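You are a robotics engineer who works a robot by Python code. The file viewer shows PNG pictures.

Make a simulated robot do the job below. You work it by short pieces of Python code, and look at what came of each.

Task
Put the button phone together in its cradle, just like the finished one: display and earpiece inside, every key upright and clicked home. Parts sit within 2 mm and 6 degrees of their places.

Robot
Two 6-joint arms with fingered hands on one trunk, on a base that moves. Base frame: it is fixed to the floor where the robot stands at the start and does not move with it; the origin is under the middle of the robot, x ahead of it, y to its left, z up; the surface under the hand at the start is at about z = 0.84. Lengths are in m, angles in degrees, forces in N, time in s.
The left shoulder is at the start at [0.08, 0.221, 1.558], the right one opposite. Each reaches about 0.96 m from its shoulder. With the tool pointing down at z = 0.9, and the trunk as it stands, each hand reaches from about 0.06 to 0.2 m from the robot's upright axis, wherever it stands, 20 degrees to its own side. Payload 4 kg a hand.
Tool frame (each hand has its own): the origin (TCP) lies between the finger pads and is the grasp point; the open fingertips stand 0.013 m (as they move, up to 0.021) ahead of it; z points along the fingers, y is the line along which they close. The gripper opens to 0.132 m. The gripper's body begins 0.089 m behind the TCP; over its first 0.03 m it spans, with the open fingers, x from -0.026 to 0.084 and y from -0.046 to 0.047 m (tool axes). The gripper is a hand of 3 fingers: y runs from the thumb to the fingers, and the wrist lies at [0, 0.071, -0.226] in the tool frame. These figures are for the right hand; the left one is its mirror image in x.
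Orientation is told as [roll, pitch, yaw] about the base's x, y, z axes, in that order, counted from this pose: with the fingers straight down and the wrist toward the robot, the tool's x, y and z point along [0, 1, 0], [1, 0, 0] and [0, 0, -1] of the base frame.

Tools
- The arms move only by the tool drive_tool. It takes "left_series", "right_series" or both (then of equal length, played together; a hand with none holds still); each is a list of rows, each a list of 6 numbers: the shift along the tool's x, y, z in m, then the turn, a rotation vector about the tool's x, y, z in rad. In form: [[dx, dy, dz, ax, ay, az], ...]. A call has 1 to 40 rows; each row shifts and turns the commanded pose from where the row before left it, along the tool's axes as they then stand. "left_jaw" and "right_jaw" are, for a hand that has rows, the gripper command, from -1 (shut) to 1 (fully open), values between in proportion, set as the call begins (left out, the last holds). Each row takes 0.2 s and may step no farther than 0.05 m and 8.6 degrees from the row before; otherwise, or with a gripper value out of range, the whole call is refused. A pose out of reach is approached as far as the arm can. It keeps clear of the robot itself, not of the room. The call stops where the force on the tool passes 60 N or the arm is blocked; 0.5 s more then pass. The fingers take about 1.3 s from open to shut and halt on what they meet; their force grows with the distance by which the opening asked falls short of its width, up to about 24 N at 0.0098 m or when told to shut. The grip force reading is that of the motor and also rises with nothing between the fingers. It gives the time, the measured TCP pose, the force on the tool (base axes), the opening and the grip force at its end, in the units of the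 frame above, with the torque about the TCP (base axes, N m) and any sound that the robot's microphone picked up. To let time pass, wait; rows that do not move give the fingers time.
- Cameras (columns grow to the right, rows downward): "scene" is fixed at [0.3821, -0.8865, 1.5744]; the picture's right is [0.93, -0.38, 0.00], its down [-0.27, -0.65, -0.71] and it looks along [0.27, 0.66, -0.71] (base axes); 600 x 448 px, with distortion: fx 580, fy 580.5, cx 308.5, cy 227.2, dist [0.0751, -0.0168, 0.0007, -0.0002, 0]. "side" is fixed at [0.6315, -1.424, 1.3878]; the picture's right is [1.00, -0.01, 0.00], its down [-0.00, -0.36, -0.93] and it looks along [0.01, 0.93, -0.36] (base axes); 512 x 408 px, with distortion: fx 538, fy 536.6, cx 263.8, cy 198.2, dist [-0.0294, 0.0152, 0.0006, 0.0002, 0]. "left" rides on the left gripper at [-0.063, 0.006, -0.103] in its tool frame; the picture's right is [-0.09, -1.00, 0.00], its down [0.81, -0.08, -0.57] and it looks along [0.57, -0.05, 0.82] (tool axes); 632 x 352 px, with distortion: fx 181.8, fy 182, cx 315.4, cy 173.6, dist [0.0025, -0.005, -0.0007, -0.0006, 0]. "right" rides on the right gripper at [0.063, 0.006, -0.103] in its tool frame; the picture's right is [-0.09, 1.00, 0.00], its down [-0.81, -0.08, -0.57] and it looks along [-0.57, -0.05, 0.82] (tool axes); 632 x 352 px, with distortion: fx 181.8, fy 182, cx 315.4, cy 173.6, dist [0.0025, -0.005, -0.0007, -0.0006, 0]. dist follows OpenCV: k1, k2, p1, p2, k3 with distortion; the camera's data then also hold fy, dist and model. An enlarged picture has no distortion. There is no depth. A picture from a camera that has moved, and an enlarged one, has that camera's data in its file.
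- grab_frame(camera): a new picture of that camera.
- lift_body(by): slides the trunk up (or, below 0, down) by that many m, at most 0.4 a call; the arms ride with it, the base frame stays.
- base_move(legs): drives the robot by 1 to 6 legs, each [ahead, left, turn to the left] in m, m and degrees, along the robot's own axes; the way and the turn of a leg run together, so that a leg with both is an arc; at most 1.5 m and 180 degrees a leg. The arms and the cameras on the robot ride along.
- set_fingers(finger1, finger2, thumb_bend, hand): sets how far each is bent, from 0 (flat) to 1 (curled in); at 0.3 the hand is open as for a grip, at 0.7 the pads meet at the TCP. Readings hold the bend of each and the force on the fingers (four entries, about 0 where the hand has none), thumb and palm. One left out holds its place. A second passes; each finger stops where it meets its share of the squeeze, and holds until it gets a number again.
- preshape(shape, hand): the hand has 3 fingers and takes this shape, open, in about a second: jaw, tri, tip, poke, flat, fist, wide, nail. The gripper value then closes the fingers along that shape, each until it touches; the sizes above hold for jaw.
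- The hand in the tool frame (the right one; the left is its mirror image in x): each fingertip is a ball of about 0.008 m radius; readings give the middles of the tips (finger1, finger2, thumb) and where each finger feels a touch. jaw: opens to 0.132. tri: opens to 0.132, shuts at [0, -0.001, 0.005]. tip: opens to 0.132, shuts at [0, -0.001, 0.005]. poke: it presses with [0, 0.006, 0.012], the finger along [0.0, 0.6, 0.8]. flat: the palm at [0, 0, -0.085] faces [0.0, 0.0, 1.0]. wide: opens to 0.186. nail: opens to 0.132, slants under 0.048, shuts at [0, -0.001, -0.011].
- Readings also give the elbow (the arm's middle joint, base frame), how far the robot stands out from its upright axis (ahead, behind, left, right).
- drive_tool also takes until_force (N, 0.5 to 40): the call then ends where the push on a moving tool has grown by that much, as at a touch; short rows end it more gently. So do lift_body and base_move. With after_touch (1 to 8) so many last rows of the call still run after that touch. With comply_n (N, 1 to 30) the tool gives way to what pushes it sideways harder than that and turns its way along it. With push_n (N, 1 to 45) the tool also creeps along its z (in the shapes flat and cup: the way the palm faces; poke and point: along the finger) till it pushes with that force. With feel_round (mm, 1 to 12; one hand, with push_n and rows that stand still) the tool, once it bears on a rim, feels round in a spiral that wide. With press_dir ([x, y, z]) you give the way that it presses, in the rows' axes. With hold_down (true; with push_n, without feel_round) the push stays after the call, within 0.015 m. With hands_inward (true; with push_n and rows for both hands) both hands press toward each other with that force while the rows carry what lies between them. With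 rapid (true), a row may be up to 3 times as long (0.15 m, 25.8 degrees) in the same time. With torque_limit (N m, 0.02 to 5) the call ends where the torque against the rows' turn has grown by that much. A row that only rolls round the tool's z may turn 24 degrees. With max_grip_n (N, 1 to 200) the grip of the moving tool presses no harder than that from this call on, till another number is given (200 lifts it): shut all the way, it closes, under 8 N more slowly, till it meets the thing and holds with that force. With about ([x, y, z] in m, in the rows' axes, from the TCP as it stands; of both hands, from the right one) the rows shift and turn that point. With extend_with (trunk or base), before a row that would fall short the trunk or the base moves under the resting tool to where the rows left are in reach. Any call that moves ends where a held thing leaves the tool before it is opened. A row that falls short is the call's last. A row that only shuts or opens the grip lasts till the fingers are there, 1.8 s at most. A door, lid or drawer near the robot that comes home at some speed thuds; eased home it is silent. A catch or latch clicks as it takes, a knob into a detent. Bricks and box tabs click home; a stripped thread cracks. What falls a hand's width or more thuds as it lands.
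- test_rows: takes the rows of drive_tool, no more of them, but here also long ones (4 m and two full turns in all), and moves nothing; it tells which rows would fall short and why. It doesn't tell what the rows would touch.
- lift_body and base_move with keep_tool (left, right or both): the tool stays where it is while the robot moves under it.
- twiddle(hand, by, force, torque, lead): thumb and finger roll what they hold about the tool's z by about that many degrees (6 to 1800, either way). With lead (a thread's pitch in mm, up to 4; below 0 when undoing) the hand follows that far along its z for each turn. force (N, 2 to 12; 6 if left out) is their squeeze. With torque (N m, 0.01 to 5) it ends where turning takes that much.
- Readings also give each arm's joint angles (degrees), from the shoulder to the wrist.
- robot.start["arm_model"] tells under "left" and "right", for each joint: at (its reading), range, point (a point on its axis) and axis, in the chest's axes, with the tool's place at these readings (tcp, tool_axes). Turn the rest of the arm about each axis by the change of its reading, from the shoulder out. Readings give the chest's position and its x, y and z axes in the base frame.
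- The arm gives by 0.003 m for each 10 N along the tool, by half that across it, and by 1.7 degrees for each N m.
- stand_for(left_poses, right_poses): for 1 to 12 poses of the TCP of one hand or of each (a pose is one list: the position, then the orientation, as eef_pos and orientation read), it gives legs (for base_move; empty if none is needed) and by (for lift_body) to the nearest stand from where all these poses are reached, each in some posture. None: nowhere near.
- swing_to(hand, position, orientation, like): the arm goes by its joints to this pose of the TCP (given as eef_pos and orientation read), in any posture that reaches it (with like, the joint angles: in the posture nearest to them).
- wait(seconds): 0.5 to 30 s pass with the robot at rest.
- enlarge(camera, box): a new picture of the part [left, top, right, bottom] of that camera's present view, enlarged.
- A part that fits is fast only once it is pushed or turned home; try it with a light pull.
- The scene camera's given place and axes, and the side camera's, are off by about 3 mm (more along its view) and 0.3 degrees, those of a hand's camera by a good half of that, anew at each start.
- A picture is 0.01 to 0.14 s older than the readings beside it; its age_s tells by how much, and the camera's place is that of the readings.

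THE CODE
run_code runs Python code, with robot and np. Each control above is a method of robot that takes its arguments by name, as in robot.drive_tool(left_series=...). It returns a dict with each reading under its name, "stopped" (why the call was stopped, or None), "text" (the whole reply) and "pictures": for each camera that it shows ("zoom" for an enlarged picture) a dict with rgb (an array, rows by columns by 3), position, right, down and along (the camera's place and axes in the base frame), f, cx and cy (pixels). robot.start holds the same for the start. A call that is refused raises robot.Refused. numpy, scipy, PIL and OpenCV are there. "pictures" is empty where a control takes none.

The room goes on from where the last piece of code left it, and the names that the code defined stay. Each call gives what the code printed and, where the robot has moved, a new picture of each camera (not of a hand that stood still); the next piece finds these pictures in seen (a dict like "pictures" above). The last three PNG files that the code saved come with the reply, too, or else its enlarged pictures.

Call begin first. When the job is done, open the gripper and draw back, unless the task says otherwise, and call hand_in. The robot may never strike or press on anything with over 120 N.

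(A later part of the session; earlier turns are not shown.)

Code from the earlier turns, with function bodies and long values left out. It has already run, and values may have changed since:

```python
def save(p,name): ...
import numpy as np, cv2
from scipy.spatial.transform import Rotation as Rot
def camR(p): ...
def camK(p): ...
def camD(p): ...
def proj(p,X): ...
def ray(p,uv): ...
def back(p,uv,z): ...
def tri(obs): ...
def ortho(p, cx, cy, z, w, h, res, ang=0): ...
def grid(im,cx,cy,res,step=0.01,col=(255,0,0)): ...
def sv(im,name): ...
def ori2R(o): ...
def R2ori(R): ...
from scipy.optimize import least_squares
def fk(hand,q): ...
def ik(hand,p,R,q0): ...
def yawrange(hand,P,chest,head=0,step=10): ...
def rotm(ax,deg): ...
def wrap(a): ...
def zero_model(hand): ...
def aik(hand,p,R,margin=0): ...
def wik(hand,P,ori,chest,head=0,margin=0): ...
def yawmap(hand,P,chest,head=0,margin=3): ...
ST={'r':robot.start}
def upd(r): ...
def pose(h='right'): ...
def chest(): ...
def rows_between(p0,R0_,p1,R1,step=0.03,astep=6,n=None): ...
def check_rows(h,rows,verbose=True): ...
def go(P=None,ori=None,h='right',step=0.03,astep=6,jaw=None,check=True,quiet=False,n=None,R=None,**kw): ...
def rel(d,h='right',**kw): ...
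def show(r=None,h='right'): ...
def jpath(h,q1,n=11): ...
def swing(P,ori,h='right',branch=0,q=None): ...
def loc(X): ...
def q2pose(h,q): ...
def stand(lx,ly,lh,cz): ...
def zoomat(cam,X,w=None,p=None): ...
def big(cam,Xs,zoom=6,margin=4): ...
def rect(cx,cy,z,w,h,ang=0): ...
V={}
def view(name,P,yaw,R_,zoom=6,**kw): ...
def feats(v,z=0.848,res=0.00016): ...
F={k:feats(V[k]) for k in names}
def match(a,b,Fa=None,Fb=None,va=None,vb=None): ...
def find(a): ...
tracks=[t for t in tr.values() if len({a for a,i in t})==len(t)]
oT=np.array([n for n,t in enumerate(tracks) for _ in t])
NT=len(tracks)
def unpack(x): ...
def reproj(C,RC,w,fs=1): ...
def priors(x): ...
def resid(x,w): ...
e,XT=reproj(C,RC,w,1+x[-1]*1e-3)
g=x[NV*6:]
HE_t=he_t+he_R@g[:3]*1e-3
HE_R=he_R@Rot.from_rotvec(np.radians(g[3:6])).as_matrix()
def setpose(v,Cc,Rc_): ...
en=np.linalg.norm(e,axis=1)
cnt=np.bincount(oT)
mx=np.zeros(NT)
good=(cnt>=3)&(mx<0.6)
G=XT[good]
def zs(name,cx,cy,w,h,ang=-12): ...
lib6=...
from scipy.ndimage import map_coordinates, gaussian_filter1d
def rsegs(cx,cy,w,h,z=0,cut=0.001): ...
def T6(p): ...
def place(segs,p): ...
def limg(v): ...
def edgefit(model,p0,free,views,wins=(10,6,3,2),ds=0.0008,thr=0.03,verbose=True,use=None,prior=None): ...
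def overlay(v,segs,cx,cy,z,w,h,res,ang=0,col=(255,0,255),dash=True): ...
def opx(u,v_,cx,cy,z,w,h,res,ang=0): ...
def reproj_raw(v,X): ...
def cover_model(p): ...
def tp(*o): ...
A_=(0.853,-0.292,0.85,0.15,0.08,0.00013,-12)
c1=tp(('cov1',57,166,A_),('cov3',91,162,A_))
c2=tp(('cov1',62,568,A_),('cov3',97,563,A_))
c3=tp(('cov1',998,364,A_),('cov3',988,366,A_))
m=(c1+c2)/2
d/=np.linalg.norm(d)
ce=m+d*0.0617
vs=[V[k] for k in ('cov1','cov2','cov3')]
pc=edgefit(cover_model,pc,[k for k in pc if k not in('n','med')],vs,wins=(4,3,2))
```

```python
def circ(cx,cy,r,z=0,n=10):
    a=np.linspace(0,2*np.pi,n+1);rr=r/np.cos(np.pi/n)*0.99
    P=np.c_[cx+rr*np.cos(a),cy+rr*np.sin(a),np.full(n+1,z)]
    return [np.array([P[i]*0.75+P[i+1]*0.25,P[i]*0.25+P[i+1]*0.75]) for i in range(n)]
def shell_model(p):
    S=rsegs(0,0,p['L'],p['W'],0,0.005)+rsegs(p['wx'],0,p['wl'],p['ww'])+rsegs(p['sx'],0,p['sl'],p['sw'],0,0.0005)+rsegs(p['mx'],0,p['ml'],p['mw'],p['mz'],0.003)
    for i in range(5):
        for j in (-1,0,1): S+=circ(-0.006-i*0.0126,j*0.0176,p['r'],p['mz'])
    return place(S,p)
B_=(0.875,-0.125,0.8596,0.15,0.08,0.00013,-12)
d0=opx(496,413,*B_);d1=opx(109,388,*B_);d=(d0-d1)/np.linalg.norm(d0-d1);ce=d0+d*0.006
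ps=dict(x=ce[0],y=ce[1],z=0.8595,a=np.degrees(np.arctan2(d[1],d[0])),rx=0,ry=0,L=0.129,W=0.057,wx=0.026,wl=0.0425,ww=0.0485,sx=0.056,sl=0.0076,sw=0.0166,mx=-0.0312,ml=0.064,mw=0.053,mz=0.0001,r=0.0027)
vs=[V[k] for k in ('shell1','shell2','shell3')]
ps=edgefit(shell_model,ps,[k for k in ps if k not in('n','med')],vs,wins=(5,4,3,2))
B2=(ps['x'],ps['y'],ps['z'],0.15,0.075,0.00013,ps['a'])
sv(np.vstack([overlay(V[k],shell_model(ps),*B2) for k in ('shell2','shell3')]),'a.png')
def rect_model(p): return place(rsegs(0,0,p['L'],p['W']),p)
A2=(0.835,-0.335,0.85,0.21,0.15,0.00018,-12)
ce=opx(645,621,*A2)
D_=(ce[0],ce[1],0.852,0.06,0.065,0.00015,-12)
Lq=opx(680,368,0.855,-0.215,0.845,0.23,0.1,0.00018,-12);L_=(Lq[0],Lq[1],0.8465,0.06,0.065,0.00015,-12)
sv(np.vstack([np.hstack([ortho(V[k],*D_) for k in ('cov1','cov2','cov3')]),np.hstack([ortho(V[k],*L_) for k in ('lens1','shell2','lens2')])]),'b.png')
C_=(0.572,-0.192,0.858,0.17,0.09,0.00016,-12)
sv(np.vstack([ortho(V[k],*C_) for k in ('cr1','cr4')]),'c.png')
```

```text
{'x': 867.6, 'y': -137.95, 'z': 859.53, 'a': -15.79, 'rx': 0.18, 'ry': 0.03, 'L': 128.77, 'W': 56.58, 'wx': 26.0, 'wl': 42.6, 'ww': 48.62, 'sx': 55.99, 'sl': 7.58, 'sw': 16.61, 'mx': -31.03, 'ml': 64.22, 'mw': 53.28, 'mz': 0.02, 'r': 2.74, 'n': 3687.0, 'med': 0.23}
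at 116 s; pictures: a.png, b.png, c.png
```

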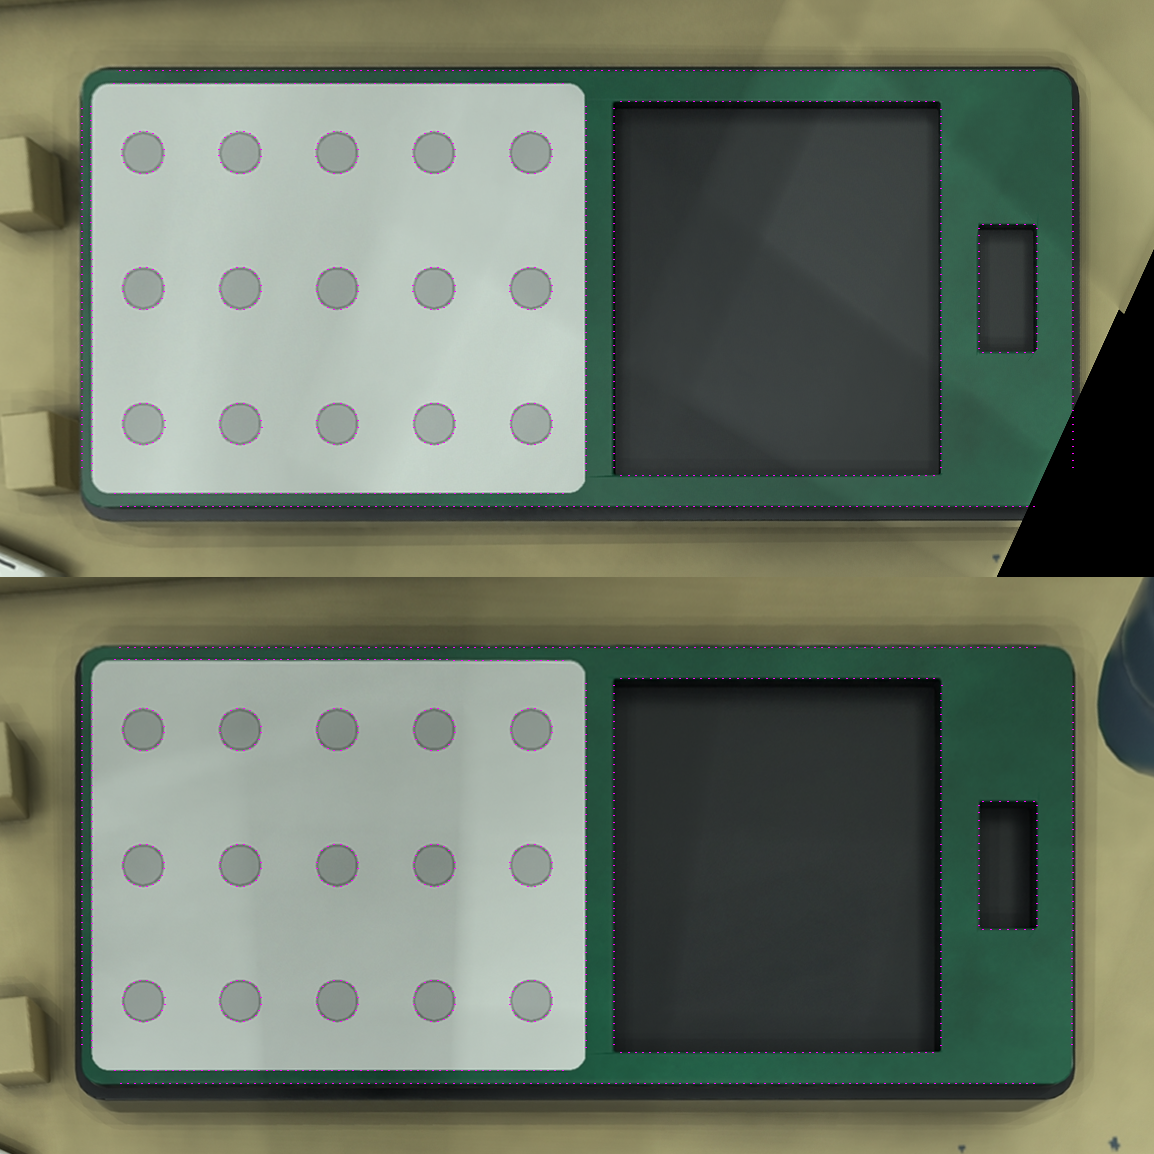

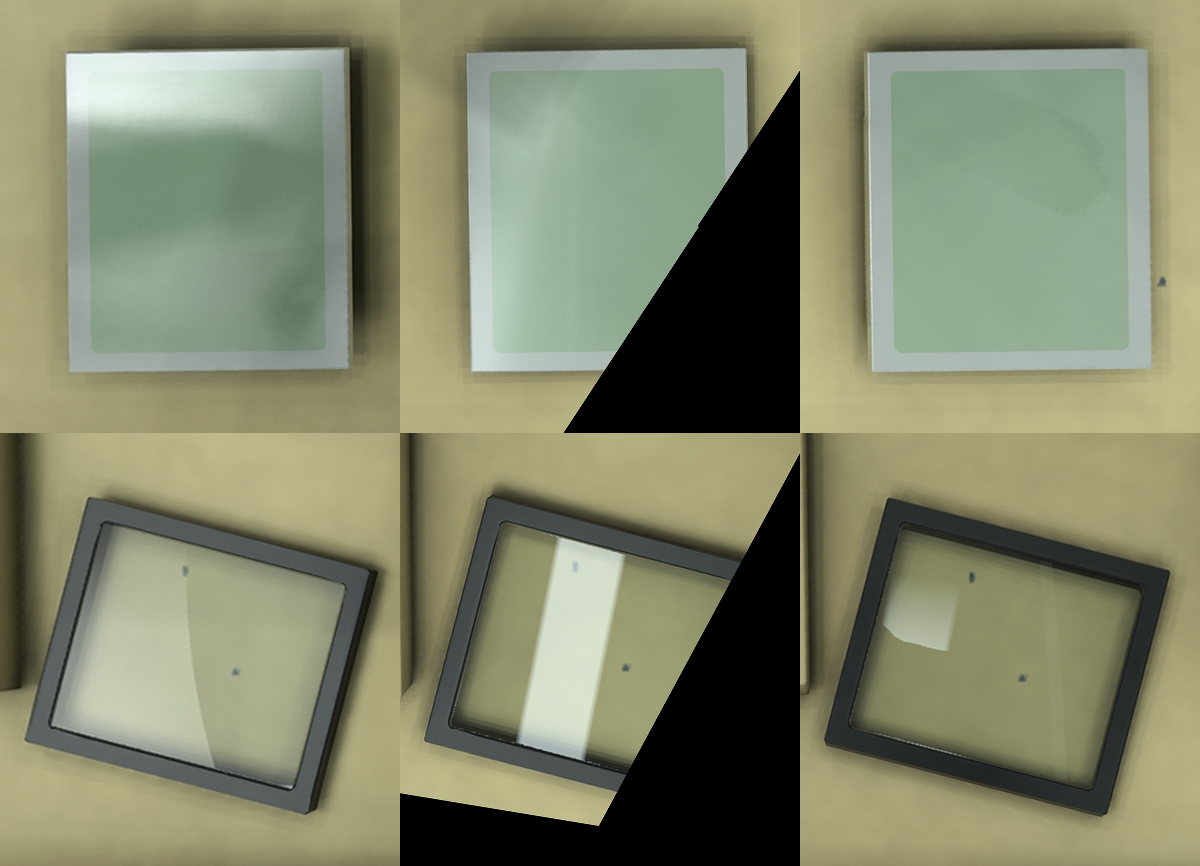

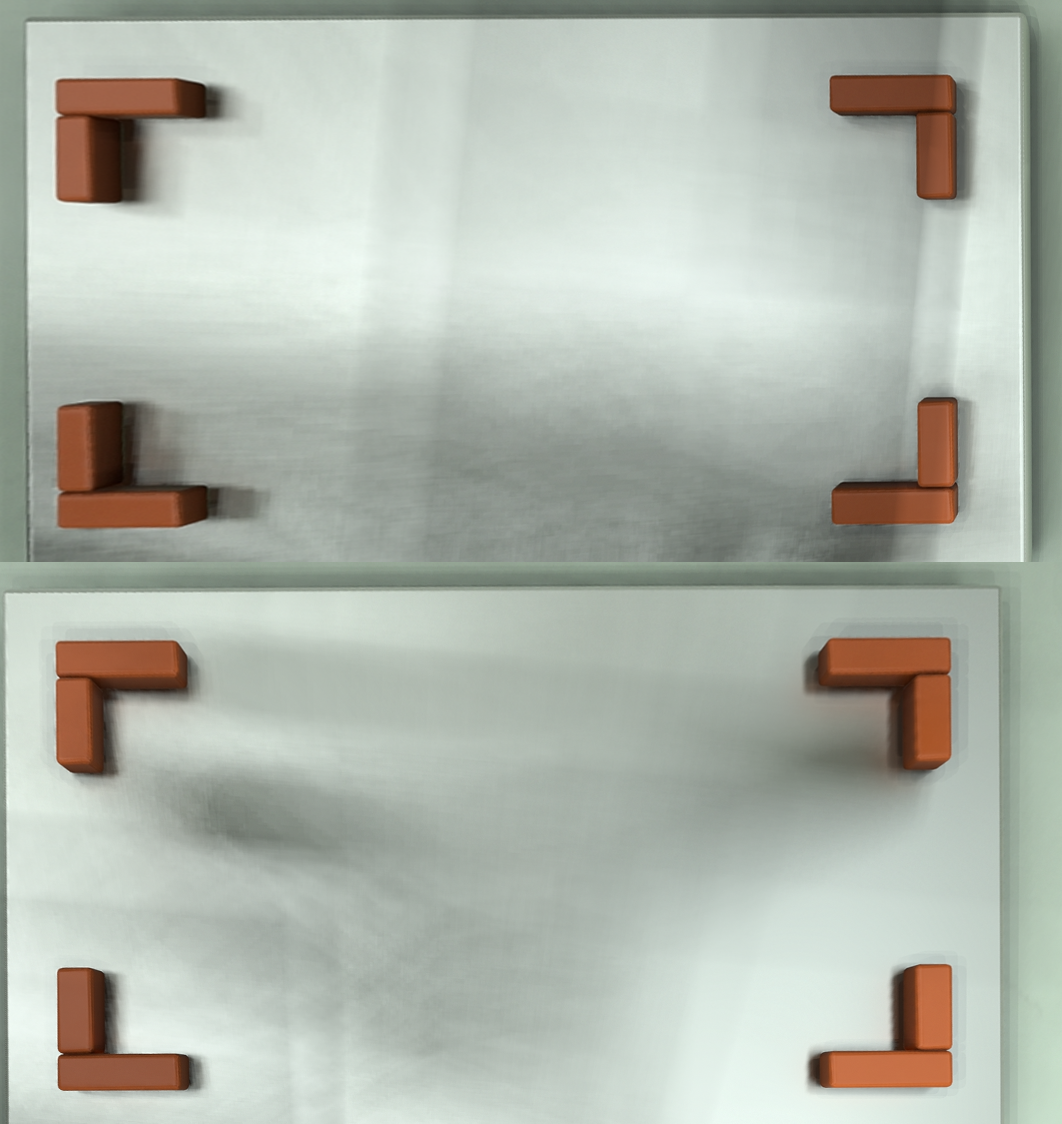

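```python
ce=opx(209,210,*D_)
def disp_model(p): return place(rsegs(0,0,p['L'],p['W'])+rsegs(0,0,p['l'],p['w'],0,0.002),p)
pd=dict(x=ce[0],y=ce[1],z=0.852,a=-11.3,L=0.042,W=0.048,l=0.035,w=0.042)
pd=edgefit(disp_model,pd,list(pd),[V[k] for k in ('cov1','cov2','cov3')],wins=(5,3,2))
ce=opx(198,222,*L_)
pl=dict(x=ce[0],y=ce[1],z=0.8465,a=-12-14.5,L=0.044,W=0.038,l=0.0375,w=0.0315)
pl=edgefit(disp_model,pl,list(pl),[V[k] for k in ('lens1','shell2','lens2','shell3')],wins=(5,3,2))
ce=opx(1119,216,0.855,-0.215,0.845,0.23,0.1,0.00018,-12)
E_=(ce[0],ce[1],0.8454,0.03,0.03,0.00008,-12)
sv(np.hstack([ortho(V[k],*E_) for k in ('lens1','lens2','shell3')]),'a.png')
def cradle_model(p):
    S=[];a,b,t=p['L']/2,p['W']/2,p['t']
    for sx in (-1,1):
        for sy in (-1,1):
            for P,Q in [((a+t,b+t-.001),(a+t,b+.001)),((a+t,b-.001),(a+t,b-p['e']+.001)),((a+t-.001,b+t),(a-p['e']+.001,b+t)),((a-p['e'],b+t-.001),(a-p['e'],b+.001)),((a+t-.001,b-p['e']),(a+.001,b-p['e'])),((a,b-.001),(a,b-p['e']+.001)),((a-.001,b),(a-p['e']+.001,b))]:
                S.append(np.array([[sx*P[0],sy*P[1],0],[sx*Q[0],sy*Q[1],0]]))
    return place(S,p)
ce=opx(505,302,*C_)
pk=dict(x=ce[0],y=ce[1],z=0.857,a=-11.75,L=0.1326,W=0.0606,t=0.006,e=0.014)
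def sil(n_,v,sid,X,Dv):
    # keep only top edges that are silhouettes (their side face turned away from the camera)
    k=sid%7;c=sid//7;sx=np.where(c//2==0,-1,1);sy=np.where(c%2==0,-1,1)
    nx=np.choose(k,[1,1,0,-1,0,-1,0])*sx;ny=np.choose(k,[0,0,1,0,-1,0,-1])*sy
    N=np.c_[nx,ny,0*nx]@rotm([0,0,1],-11.8).T
    return ((v['position']-X)*N).sum(1)<0.002
pk=edgefit(cradle_model,pk,list(pk),[V[k] for k in ('cr1','cr2','cr3','cr4')],wins=(8,5,3),use=sil)
C2=(pk['x'],pk['y'],pk['z'],0.165,0.085,0.00014,pk['a'])
sv(np.vstack([overlay(V[k],cradle_model(pk),*C2,col=(0,0,255)) for k in ('cr2','cr4')]),'b.png')
```

```text
{'x': 839.67, 'y': -372.74, 'z': 852.44, 'a': -11.24, 'L': 41.83, 'W': 47.87, 'l': 35.08, 'w': 42.12, 'n': 998.0, 'med': 0.24}
{'x': 858.28, 'y': -233.33, 'z': 846.37, 'a': -26.6, 'L': 43.93, 'W': 38.0, 'l': 37.83, 'w': 31.98, 'n': 1049.0, 'med': 0.27}
{'x': 567.07, 'y': -194.35, 'z': 857.74, 'a': -11.79, 'L': 131.86, 'W': 60.39, 't': 5.8, 'e': 13.85, 'n': 775.0, 'med': 0.23}
at 116 s; pictures: a.png, b.png
```

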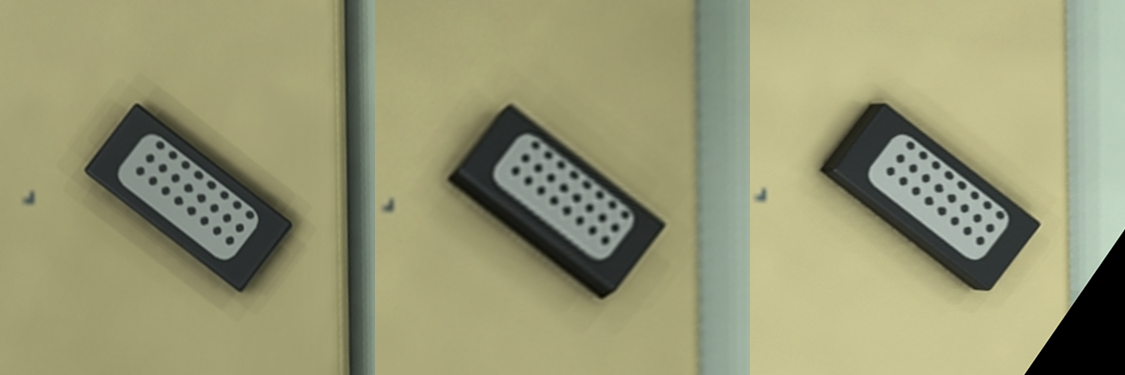

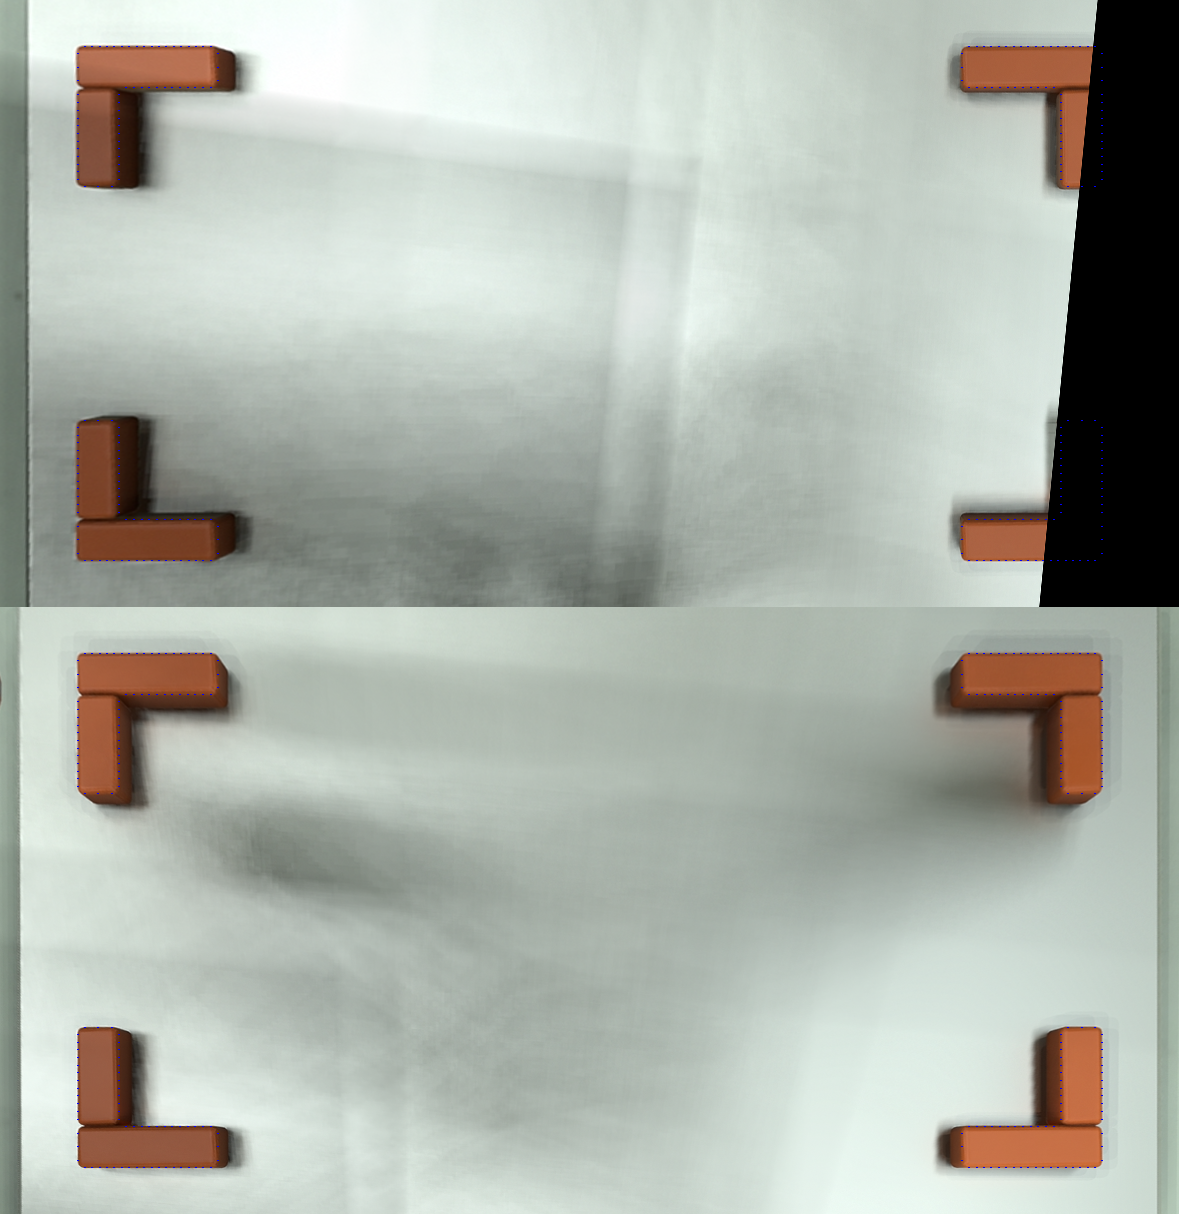

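```python
MAPX=[];MAPD=[];MAPA=[]
for n,t in enumerate(tracks):
    if good[n]:
        for a,i in t: MAPX.append(XT[n]);MAPD.append(F[a][2][i]);MAPA.append(F[a][3][i])
MAPX=np.array(MAPX);MAPD=np.array(MAPD);MAPA=np.array(MAPA)
def fuse(v):
    # camera pose as the mean of the two readings
    raw=v.get('raw',v);Rr=camR(raw).T
    C1=np.array(raw['position'])+Rr@g[:3]*1e-3;R1=Rr@Rot.from_rotvec(np.radians(g[3:6])).as_matrix()
    C2=v['tcp']+v['Rt']@HE_t;R2=v['Rt']@HE_R
    setpose(v,(C1+C2)/2,Rot.from_matrix([R1,R2]).mean().as_matrix());return v
def tcp_of(v):
    Rt=camR(v).T@HE_R.T;return v['position']-Rt@HE_t,Rt
def locate(v,verbose=True):
    fuse(v);X,u,d,an=feats(v)
    pu=proj(v,MAPX)
    dd=np.sqrt(np.maximum((d**2).sum(1)[:,None]+(MAPD**2).sum(1)[None]-2*d@MAPD.T,0))
    dd[(np.linalg.norm(u[:,None]-pu[None],axis=2)>25)|(np.abs(wrap(an[:,None]-MAPA[None]))>20)]=1e4
    j=dd.argmin(1);ok=dd[np.arange(len(j)),j]<190;Xm=MAPX[j[ok]];um=u[ok]
    C0_,R0c=v['position'].copy(),camR(v).T
    def f(x):
        setpose(v,C0_+x[:3]*1e-3,R0c@Rot.from_rotvec(np.radians(x[3:])).as_matrix())
        return np.r_[(proj(v,Xm)-um).ravel(),x[:3]/0.45*0.3,x[3:]/0.04*0.3]
    x=np.zeros(6)
    for fs in (4,1.5,0.4): x=least_squares(f,x,loss='cauchy',f_scale=fs).x
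    r=np.linalg.norm(f(x)[:-6].reshape(-1,2),axis=1)
    if verbose: print('located: inliers',(r<1).sum(),'of',len(r),'shift',x.round(2))
    return v
def step(d=(0,0,0),yaw=0,h='right',n=None,hold=0,**kw):
    # shift (base axes) and turn about the vertical, counted from the commanded pose
    p,R=pose(h)
    rows=rows_between(p,R,p+np.array(d,float),rotm([0,0,1],yaw)@R,0.03,6,n)+[[0]*6]*hold
    r=upd(robot.drive_tool(**{h+'_series':rows},**kw))
    if r['stopped'] or 'out of reach' in r['text']: show(r,h)
    return r
upd(robot.preshape(shape='jaw',hand='right'))
go([0.83,-0.42,0.95],[0,0,150],quiet=True);go([0.83,-0.42,0.90],[0,0,150],quiet=True)
KR=rect(0.845,-0.455,0.865,0.05,0.04,-12)
def where():
    v=locate(big('right',KR),False);p,R=tcp_of(v);return np.r_[p*1000,R2ori(R)]
w0=where();print(w0.round(2),pose()[0])
for d in [(0,0,0),(0.3,0,0),(0.3,0,0),(-0.3,0,0),(-0.3,0,0),(0,0.3,0),(0,0.3,0),(0,-0.6,0),(0,0,-0.5),(0,0,-5),(0,0,5.5),(2,2,0),(-2,-2,0)]:
    step(np.array(d)/1000,hold=1);w1=where();print(d,(w1-w0).round(2),ST['r']['chest position'][2]);w0=w1
```

```text
[ 8.3100e+02 -4.2031e+02  9.0099e+02  3.0000e-01 -3.3000e-01  1.5011e+02] [ 0.8303 -0.4199  0.9007]
(0, 0, 0) [-0.08  0.2  -0.2   0.01  0.05  0.  ] 1.399
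(0.3, 0, 0) [-0.12  0.    0.14 -0.05  0.02  0.01] 1.399
(0.3, 0, 0) [ 0.31  0.02  0.48  0.05 -0.   -0.01] 1.399
(-0.3, 0, 0) [ 0.11 -0.06  0.32 -0.07 -0.    0.01] 1.399
(-0.3, 0, 0) [-0.43  0.31 -0.13 -0.01 -0.03  0.01] 1.399
(0, 0.3, 0) [-0.09  0.07 -0.08  0.01 -0.02  0.01] 1.399
(0, 0.3, 0) [-0.14  1.19 -0.27  0.    0.06 -0.03] 1.399
(0, -0.6, 0) [-0.04 -0.49 -0.25  0.08 -0.05  0.02] 1.399
(0, 0, -0.5) [ 0.05 -0.25 -0.05 -0.01  0.02 -0.01] 1.399
(0, 0, -5) [-0.07  0.21 -5.21 -0.1  -0.02 -0.  ] 1.399
(0, 0, 5.5) [ 0.1   0.25  4.79  0.1   0.08 -0.  ] 1.399
(2, 2, 0) [ 1.65  1.31  1.02 -0.14 -0.03  0.01] 1.399
(-2, -2, 0) [-1.28 -2.14 -0.14 -0.01  0.03  0.01] 1.399
at 127 s; pictures: scene, right, side, 453_zoom.png, 456_zoom.png, 457_zoom.png
```

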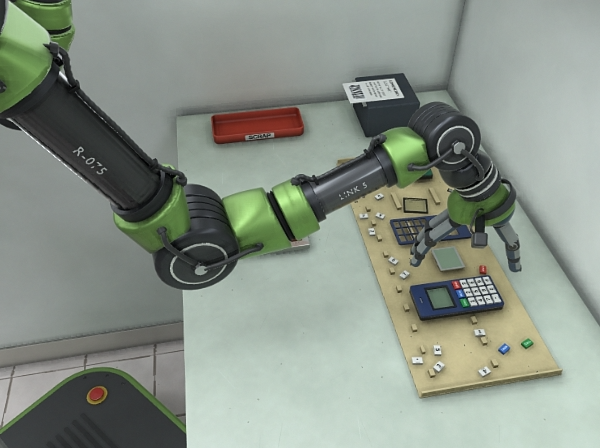

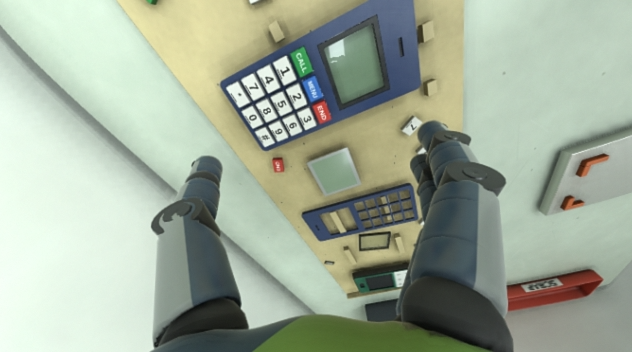

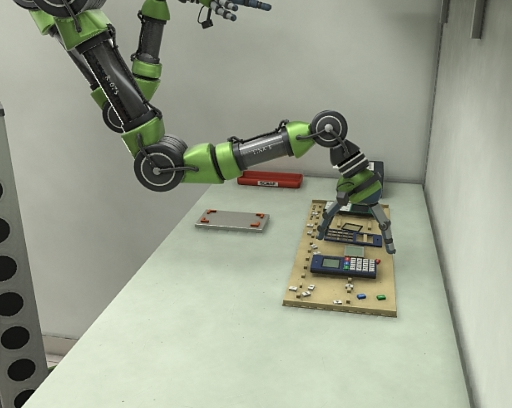

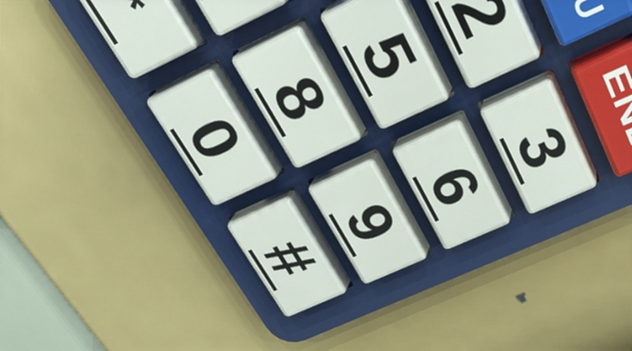

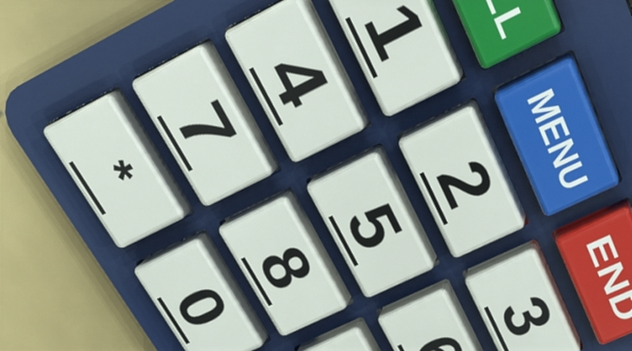

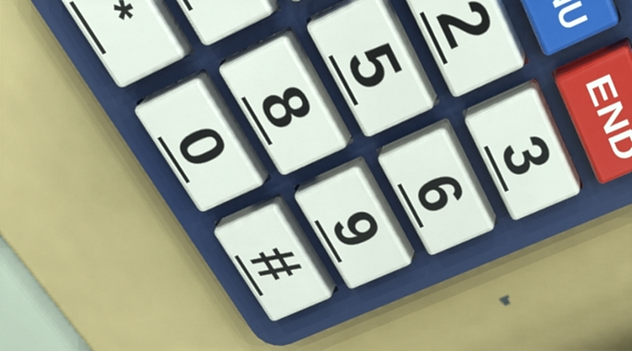

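```python
lib7=r'''
def ik_n(P,R,c=None,hd=None,margin=0):
    if c is None: c,hd=chest()
    Rc=rotm([0,0,1],hd);s=[a for a in aik('right',Rc.T@(np.array(P)-c),Rc.T@R,margin) if a[0][5]<0]
    return s[0] if s else None
def path_rows(P,R,step_=0.035,astep=7):
    p0,R0_=pose()
    for long_ in (0,1):
        rv=Rot.from_matrix(R@R0_.T).as_rotvec();a=np.linalg.norm(rv)
        if long_:
            if a<1.5: break
            rv=rv/a*(a-2*np.pi);a=2*np.pi-a
        n=max(1,int(np.ceil(np.linalg.norm(P-p0)/step_)),int(np.ceil(np.degrees(a)/astep)))
        rows=[];Rk=R0_.copy();dR=Rot.from_rotvec(rv/n).as_matrix()
        for i in range(n):
            rows.append([float(v) for v in np.r_[Rk.T@(P-p0)/n,Rk.T@rv/n]]);Rk=dR@Rk
        if check_rows2(rows): return rows
    return None
def check_rows2(rows,margin=1.5):
    p,R=pose();c,hd=chest();Rc=rotm([0,0,1],hd);q=np.array(ST['r']['right_joint angles'])
    for w in rows:
        p=p+R@np.array(w[:3]);R=R@Rot.from_rotvec(w[3:]).as_matrix()
        s=ik_n(p,R,margin=margin)
        if s is None or np.abs(s[0]-q).max()>40: return False
        q=s[0]
        if not arm_clear(q,c,hd): return False
    return True
def arm_clear(q,c,hd):
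    Rc=rotm([0,0,1],hd);pts_=fk('right',q)[2];e=Rc@pts_[3]+c;w_=Rc@pts_[5]+c
    for t in np.linspace(0,1,6):
        X=e+(w_-e)*t
        if X[0]>0.472+0.214*X[1]-0.08 and X[2]<0.95: return False
    return True
def drive(rows,**kw):
    for i in range(0,len(rows),40):
        r=upd(robot.drive_tool(right_series=rows[i:i+40],**kw))
        if r['stopped'] or 'out of reach' in r['text']:
            show(r);raise RuntimeError('move cut short')
    return r
SW=np.array([0.66,-0.28,0.95])
def travel(P,yaw=None,R=None,zsafe=0.91,**kw):
    P=np.array(P,float);R=ori2R([0,0,yaw]) if R is None else R
    p0,R0_=pose()
    if p0[2]<zsafe-0.003 and (np.linalg.norm(p0[:2]-P[:2])>0.012 or Rot.from_matrix(R@R0_.T).magnitude()>0.15):
        drive(rows_between(p0,R0_,np.r_[p0[:2],zsafe],R0_,0.015),**kw)
    Ph=np.r_[P[:2],max(P[2],min(zsafe,pose()[0][2]))]
    rows=path_rows(Ph,R)
    if rows is None:
        s=ik_n(Ph,R,margin=1.5)
        if s is None: raise RuntimeError('goal out of reach')
        def station(sign):
            c,hd=chest();best=None
            for y in range(-180,180,5):
                t=ik_n(SW,ori2R([0,0,y]),margin=4)
                if t is not None and np.sign(t[0][6])==sign and (best is None or abs(abs(t[0][6])-135)<best[0]): best=(abs(abs(t[0][6])-135),y,t[0])
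            return best
        s0=np.sign(ST['r']['right_joint angles'][6]);s1=np.sign(s[0][6])
        a=station(s0);rows=path_rows(SW,ori2R([0,0,a[1]]))
        if rows is None: raise RuntimeError('no way to the station')
        drive(rows,**kw)
        if s1!=s0:
            b=station(s1);upd(robot.swing_to(hand='right',position=SW.tolist(),orientation=[0,0,float(b[1])],like=[float(v) for v in b[2]]))
            if ST['r']['stopped']: show();raise RuntimeError('swing stopped')
        rows=path_rows(Ph,R)
        if rows is None: raise RuntimeError('no way from the station')
    drive(rows,**kw)
    if Ph[2]-P[2]>1e-4: drive(rows_between(Ph,R,P,R,0.015),**kw)
def jawv(op): return float(np.clip(op/0.132*2-1,-1,1))
def grip(op,n=2,**kw):
    return upd(robot.drive_tool(right_series=[[0]*6]*n,right_jaw=jawv(op),**kw))
def tips(): return np.array(ST['r']['right_fingertips'])
def fitpose(model,p,v,free=('x','y','z','a'),wins=(12,6,3,2),**kw):
    q=edgefit(model,p,list(free),[v],wins=wins,verbose=False,**kw)
    return q
def pp(q): return ' '.join('%s=%.2f'%(k,q[k]*(1 if k in('a','rx','ry','n','med') else 1000)) for k in ('x','y','z','a','rx','ry','n','med') if k in q)
'''
open('lib7.py','w').write(lib7); exec(lib7)
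ps.update(L=0.1288,W=0.0566,rx=0,ry=0);pk.update(L=0.1326,W=0.0606,t=0.006,e=0.014,z=0.857)
travel([ps['x'],ps['y'],0.89],ps['a']-90); grip(0.076); show(); print(tips())
SR=rect(ps['x'],ps['y'],0.858,0.145,0.075,ps['a'])
v=locate(big('right',SR));q=fitpose(shell_model,ps,v);print(pp(q),pp(ps));print(tcp_of(v)[0],R2ori(tcp_of(v)[1]))
sv(v,'a.png')
```

```text
t 140.5 stop None pos [0.867, -0.139, 0.8893] ori [0.1, -0.2, -105.9] F [-0.7, -0.1, -0.6] open 0.0753 grip 0.0 ff [0.0, 0.0, 0.0, 0.0, 0.1, 0.1]
   >> left_mean force: [0.13, -0.1, -0.01]
   >> right_mean force: [0.11, 0.11, 0.17]
[[ 0.0119  0.0463  0.005 ]
 [-0.0124  0.0466  0.005 ]
 [-0.0004 -0.0465  0.0044]]
located: inliers 67 of 81 shift [-0.33  0.01 -0.75 -0.02 -0.01 -0.04]
x=867.58 y=-137.93 z=859.46 a=-15.79 rx=0.00 ry=0.00 n=1260.00 med=0.23 x=867.60 y=-137.95 z=859.53 a=-15.79 rx=0.00 ry=0.00 n=3687.00 med=0.23
[ 0.86656704 -0.13838098  0.88859928] [ 8.18374312e-02 -8.69796611e-02 -1.05828109e+02]
at 140 s; pictures: scene, right, side, a.png
```

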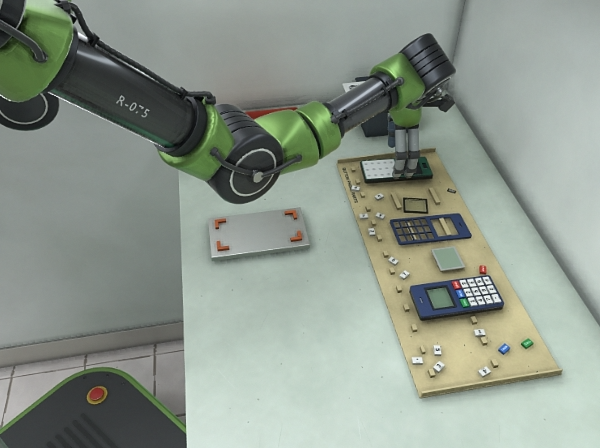

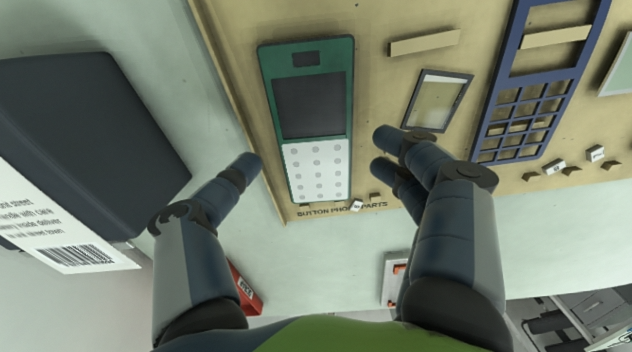

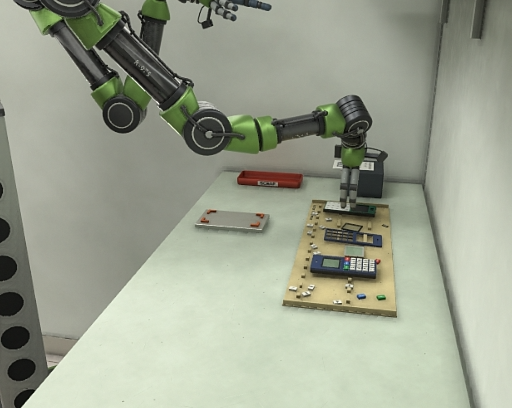

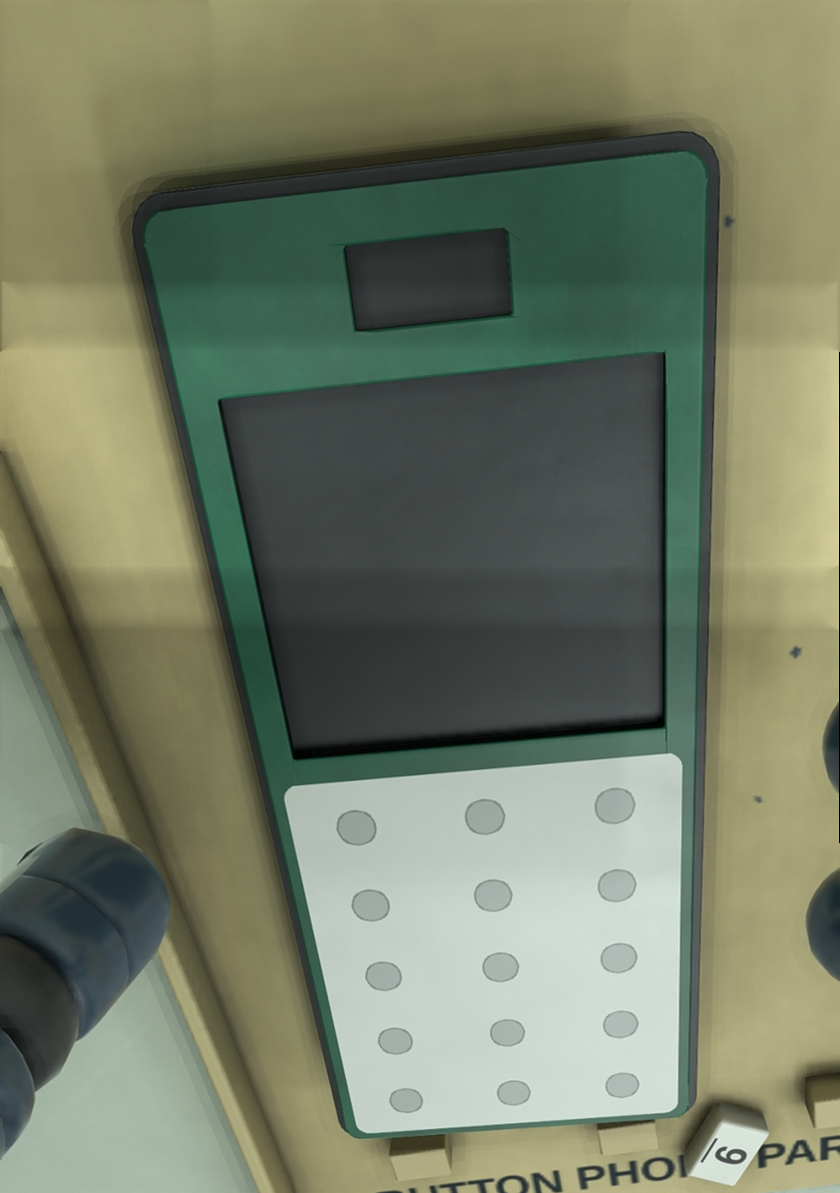

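```python
grip(0.072)
tp_,Rt=tcp_of(v)
r=step(np.array([ps['x'],ps['y'],0.8618])-tp_,n=4,until_force=3);show()
v=locate(big('right',SR));print(tcp_of(v)[0]);print(pp(fitpose(shell_model,ps,v)))
sv(v,'a.png');sv(zoomat('scene',[ps['x'],ps['y'],0.86]),'b.png');sv(zoomat('side',[ps['x'],ps['y'],0.86]),'c.png')
```

```text
t 143.0 stop None pos [0.8681, -0.138, 0.8626] ori [0.1, -0.2, -105.9] F [0.0, -0.7, 0.9] open 0.0726 grip 0.0 ff [0.0, 0.0, 0.0, 0.0, 0.8, 0.0]
   >> right_touch: [-, -, [-0.0008, -0.0533, 0.0082]]
located: inliers 106 of 125 shift [-0.25 -0.08 -0.28 -0.07 -0.02 -0.08]
[ 0.86759547 -0.13853992  0.86230964]
x=867.58 y=-137.92 z=859.48 a=-15.78 rx=0.00 ry=0.00 n=1257.00 med=0.23
at 143 s; pictures: scene, right, side, a.png, b.png, c.png
```

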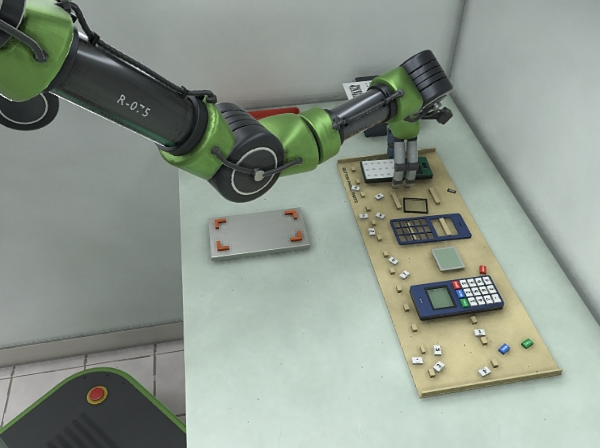

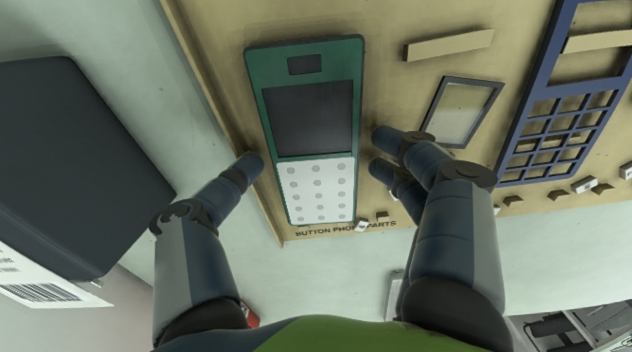

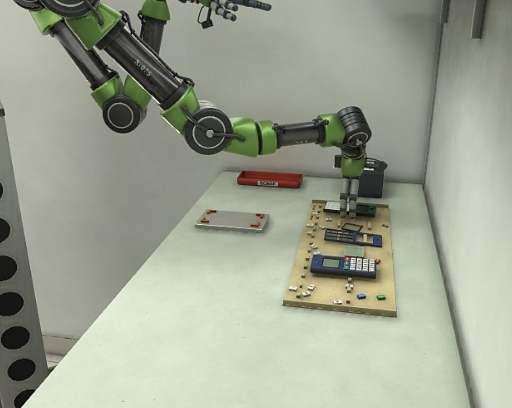

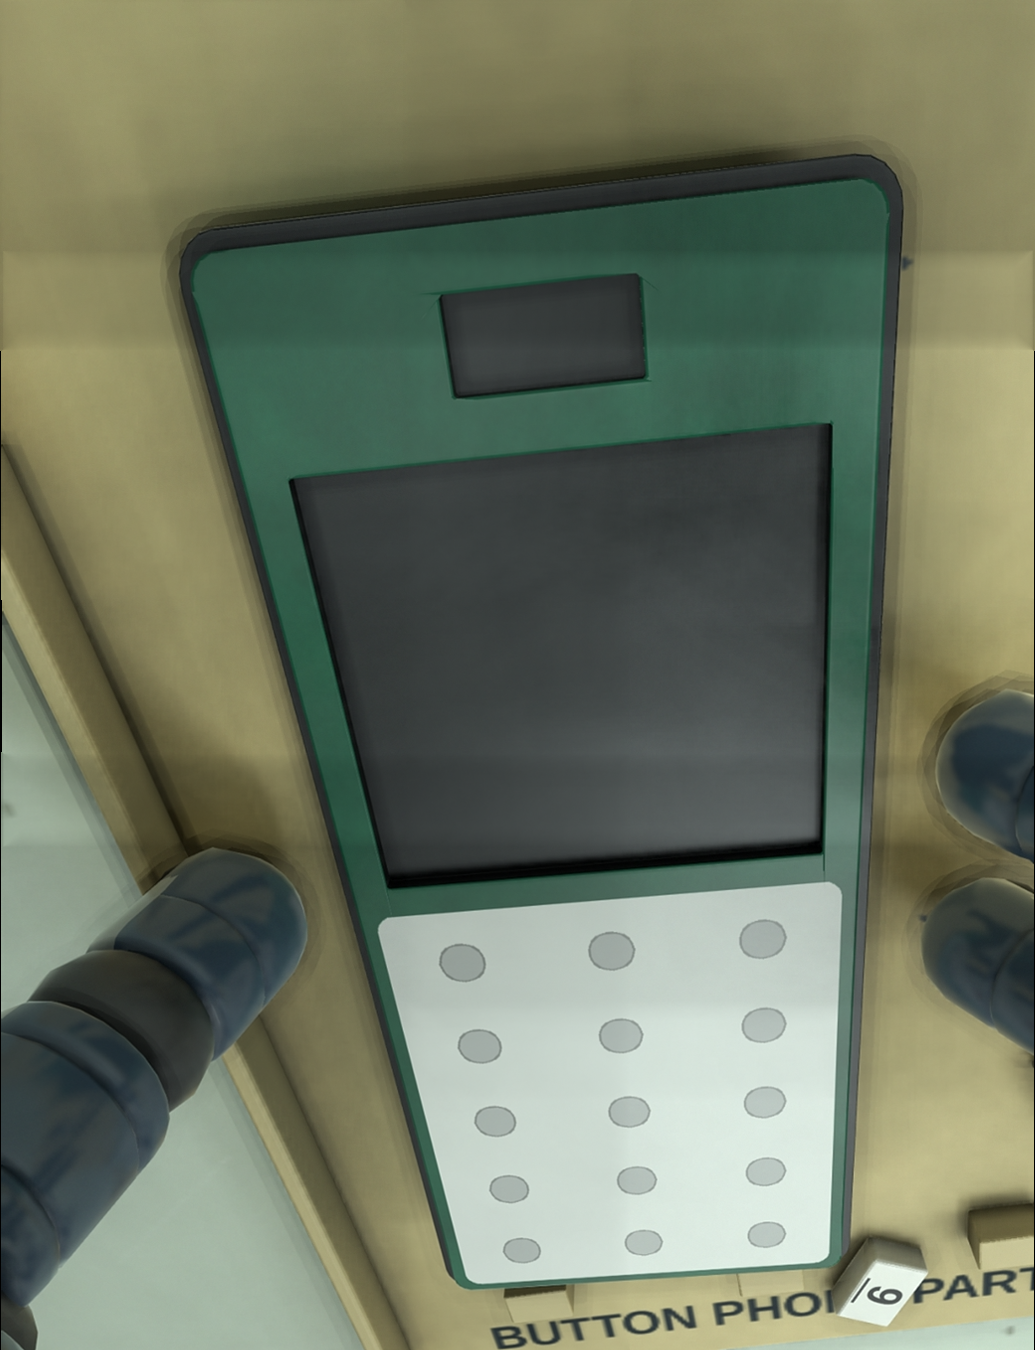

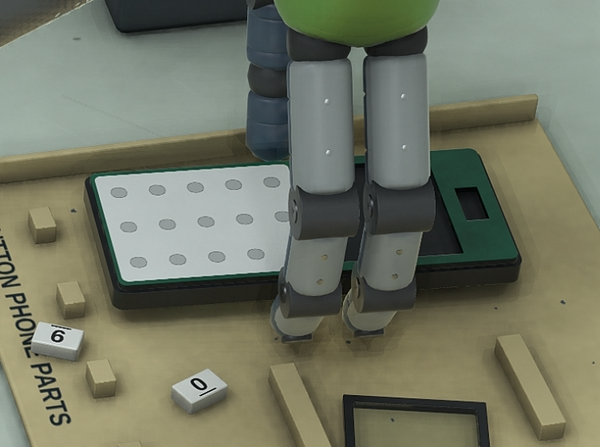

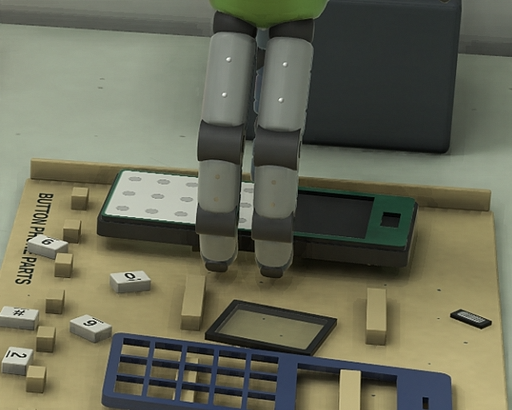

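```python
r=upd(robot.drive_tool(right_series=[[0]*6]*2,right_jaw=-1,max_grip_n=12));show();print(tips())
def intool(q,v):
    R,t=T6(q);p,Rt=tcp_of(v);return Rt.T@(t-p),Rt.T@R
def fromtool(h,q,v):
    p,Rt=tcp_of(v);t=p+Rt@h[0];e=Rot.from_matrix(Rt@h[1]).as_euler('xyz',degrees=True)
    q=dict(q);q.update(x=t[0],y=t[1],z=t[2],rx=e[0],ry=e[1],a=e[2]);return q
F6=('x','y','z','a','rx','ry')
v=locate(big('right',SR));q=fitpose(shell_model,ps,v,F6);print(pp(q));hs=intool(q,v);print(hs[0]*1000)
step([0,0,0.02],n=4);show()
v=fuse(big('right',SR+[0,0,0.02]));q=fitpose(shell_model,fromtool(hs,ps,v),v,F6);print(pp(q));hs=intool(q,v);print(hs[0]*1000)
```

```text
t 144.6 stop None pos [0.8686, -0.1379, 0.8622] ori [0.1, -0.2, -105.9] F [0.3, 1.1, 0.8] open 0.0549 grip 11.9 ff [5.8, 5.7, 0.0, 0.0, 11.5, 0.0]
   >> left_mean force: [-0.08, -0.1, 0.13]
   >> right_mean force: [-0.17, 0.07, 0.06]
   >> right_touch: [[0.0115, 0.03, 0.0052], [-0.0119, 0.0298, 0.0054], [0.0, -0.0293, 0.0043]]
[[ 0.012   0.0355  0.0044]
 [-0.012   0.0363  0.005 ]
 [ 0.0001 -0.0361  0.0045]]
located: inliers 90 of 123 shift [-0.04  1.73 -0.46  0.01  0.48 -0.23]
x=867.50 y=-137.88 z=859.59 a=-15.32 rx=0.72 ry=0.17 n=1260.00 med=0.24
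[-0.48780694  0.40984555  2.06024159]
t 146.0 stop None pos [0.8683, -0.1388, 0.8809] ori [0.1, -0.2, -105.9] F [0.4, -0.1, -0.3] open 0.0549 grip 12.1 ff [6.0, 5.6, 0.0, 0.0, 11.6, 0.0]
   >> right_touch: [[0.0121, 0.0297, 0.0057], [-0.0113, 0.0301, 0.0049], [-0.0002, -0.0304, 0.0035]]
x=867.49 y=-138.13 z=878.83 a=-15.75 rx=0.85 ry=-0.79 n=1260.00 med=0.24
[-0.55729883  0.24260181  2.07936921]
at 146 s; pictures: scene, right, side, 514_zoom.png, 515_zoom.png, 516_zoom.png
```

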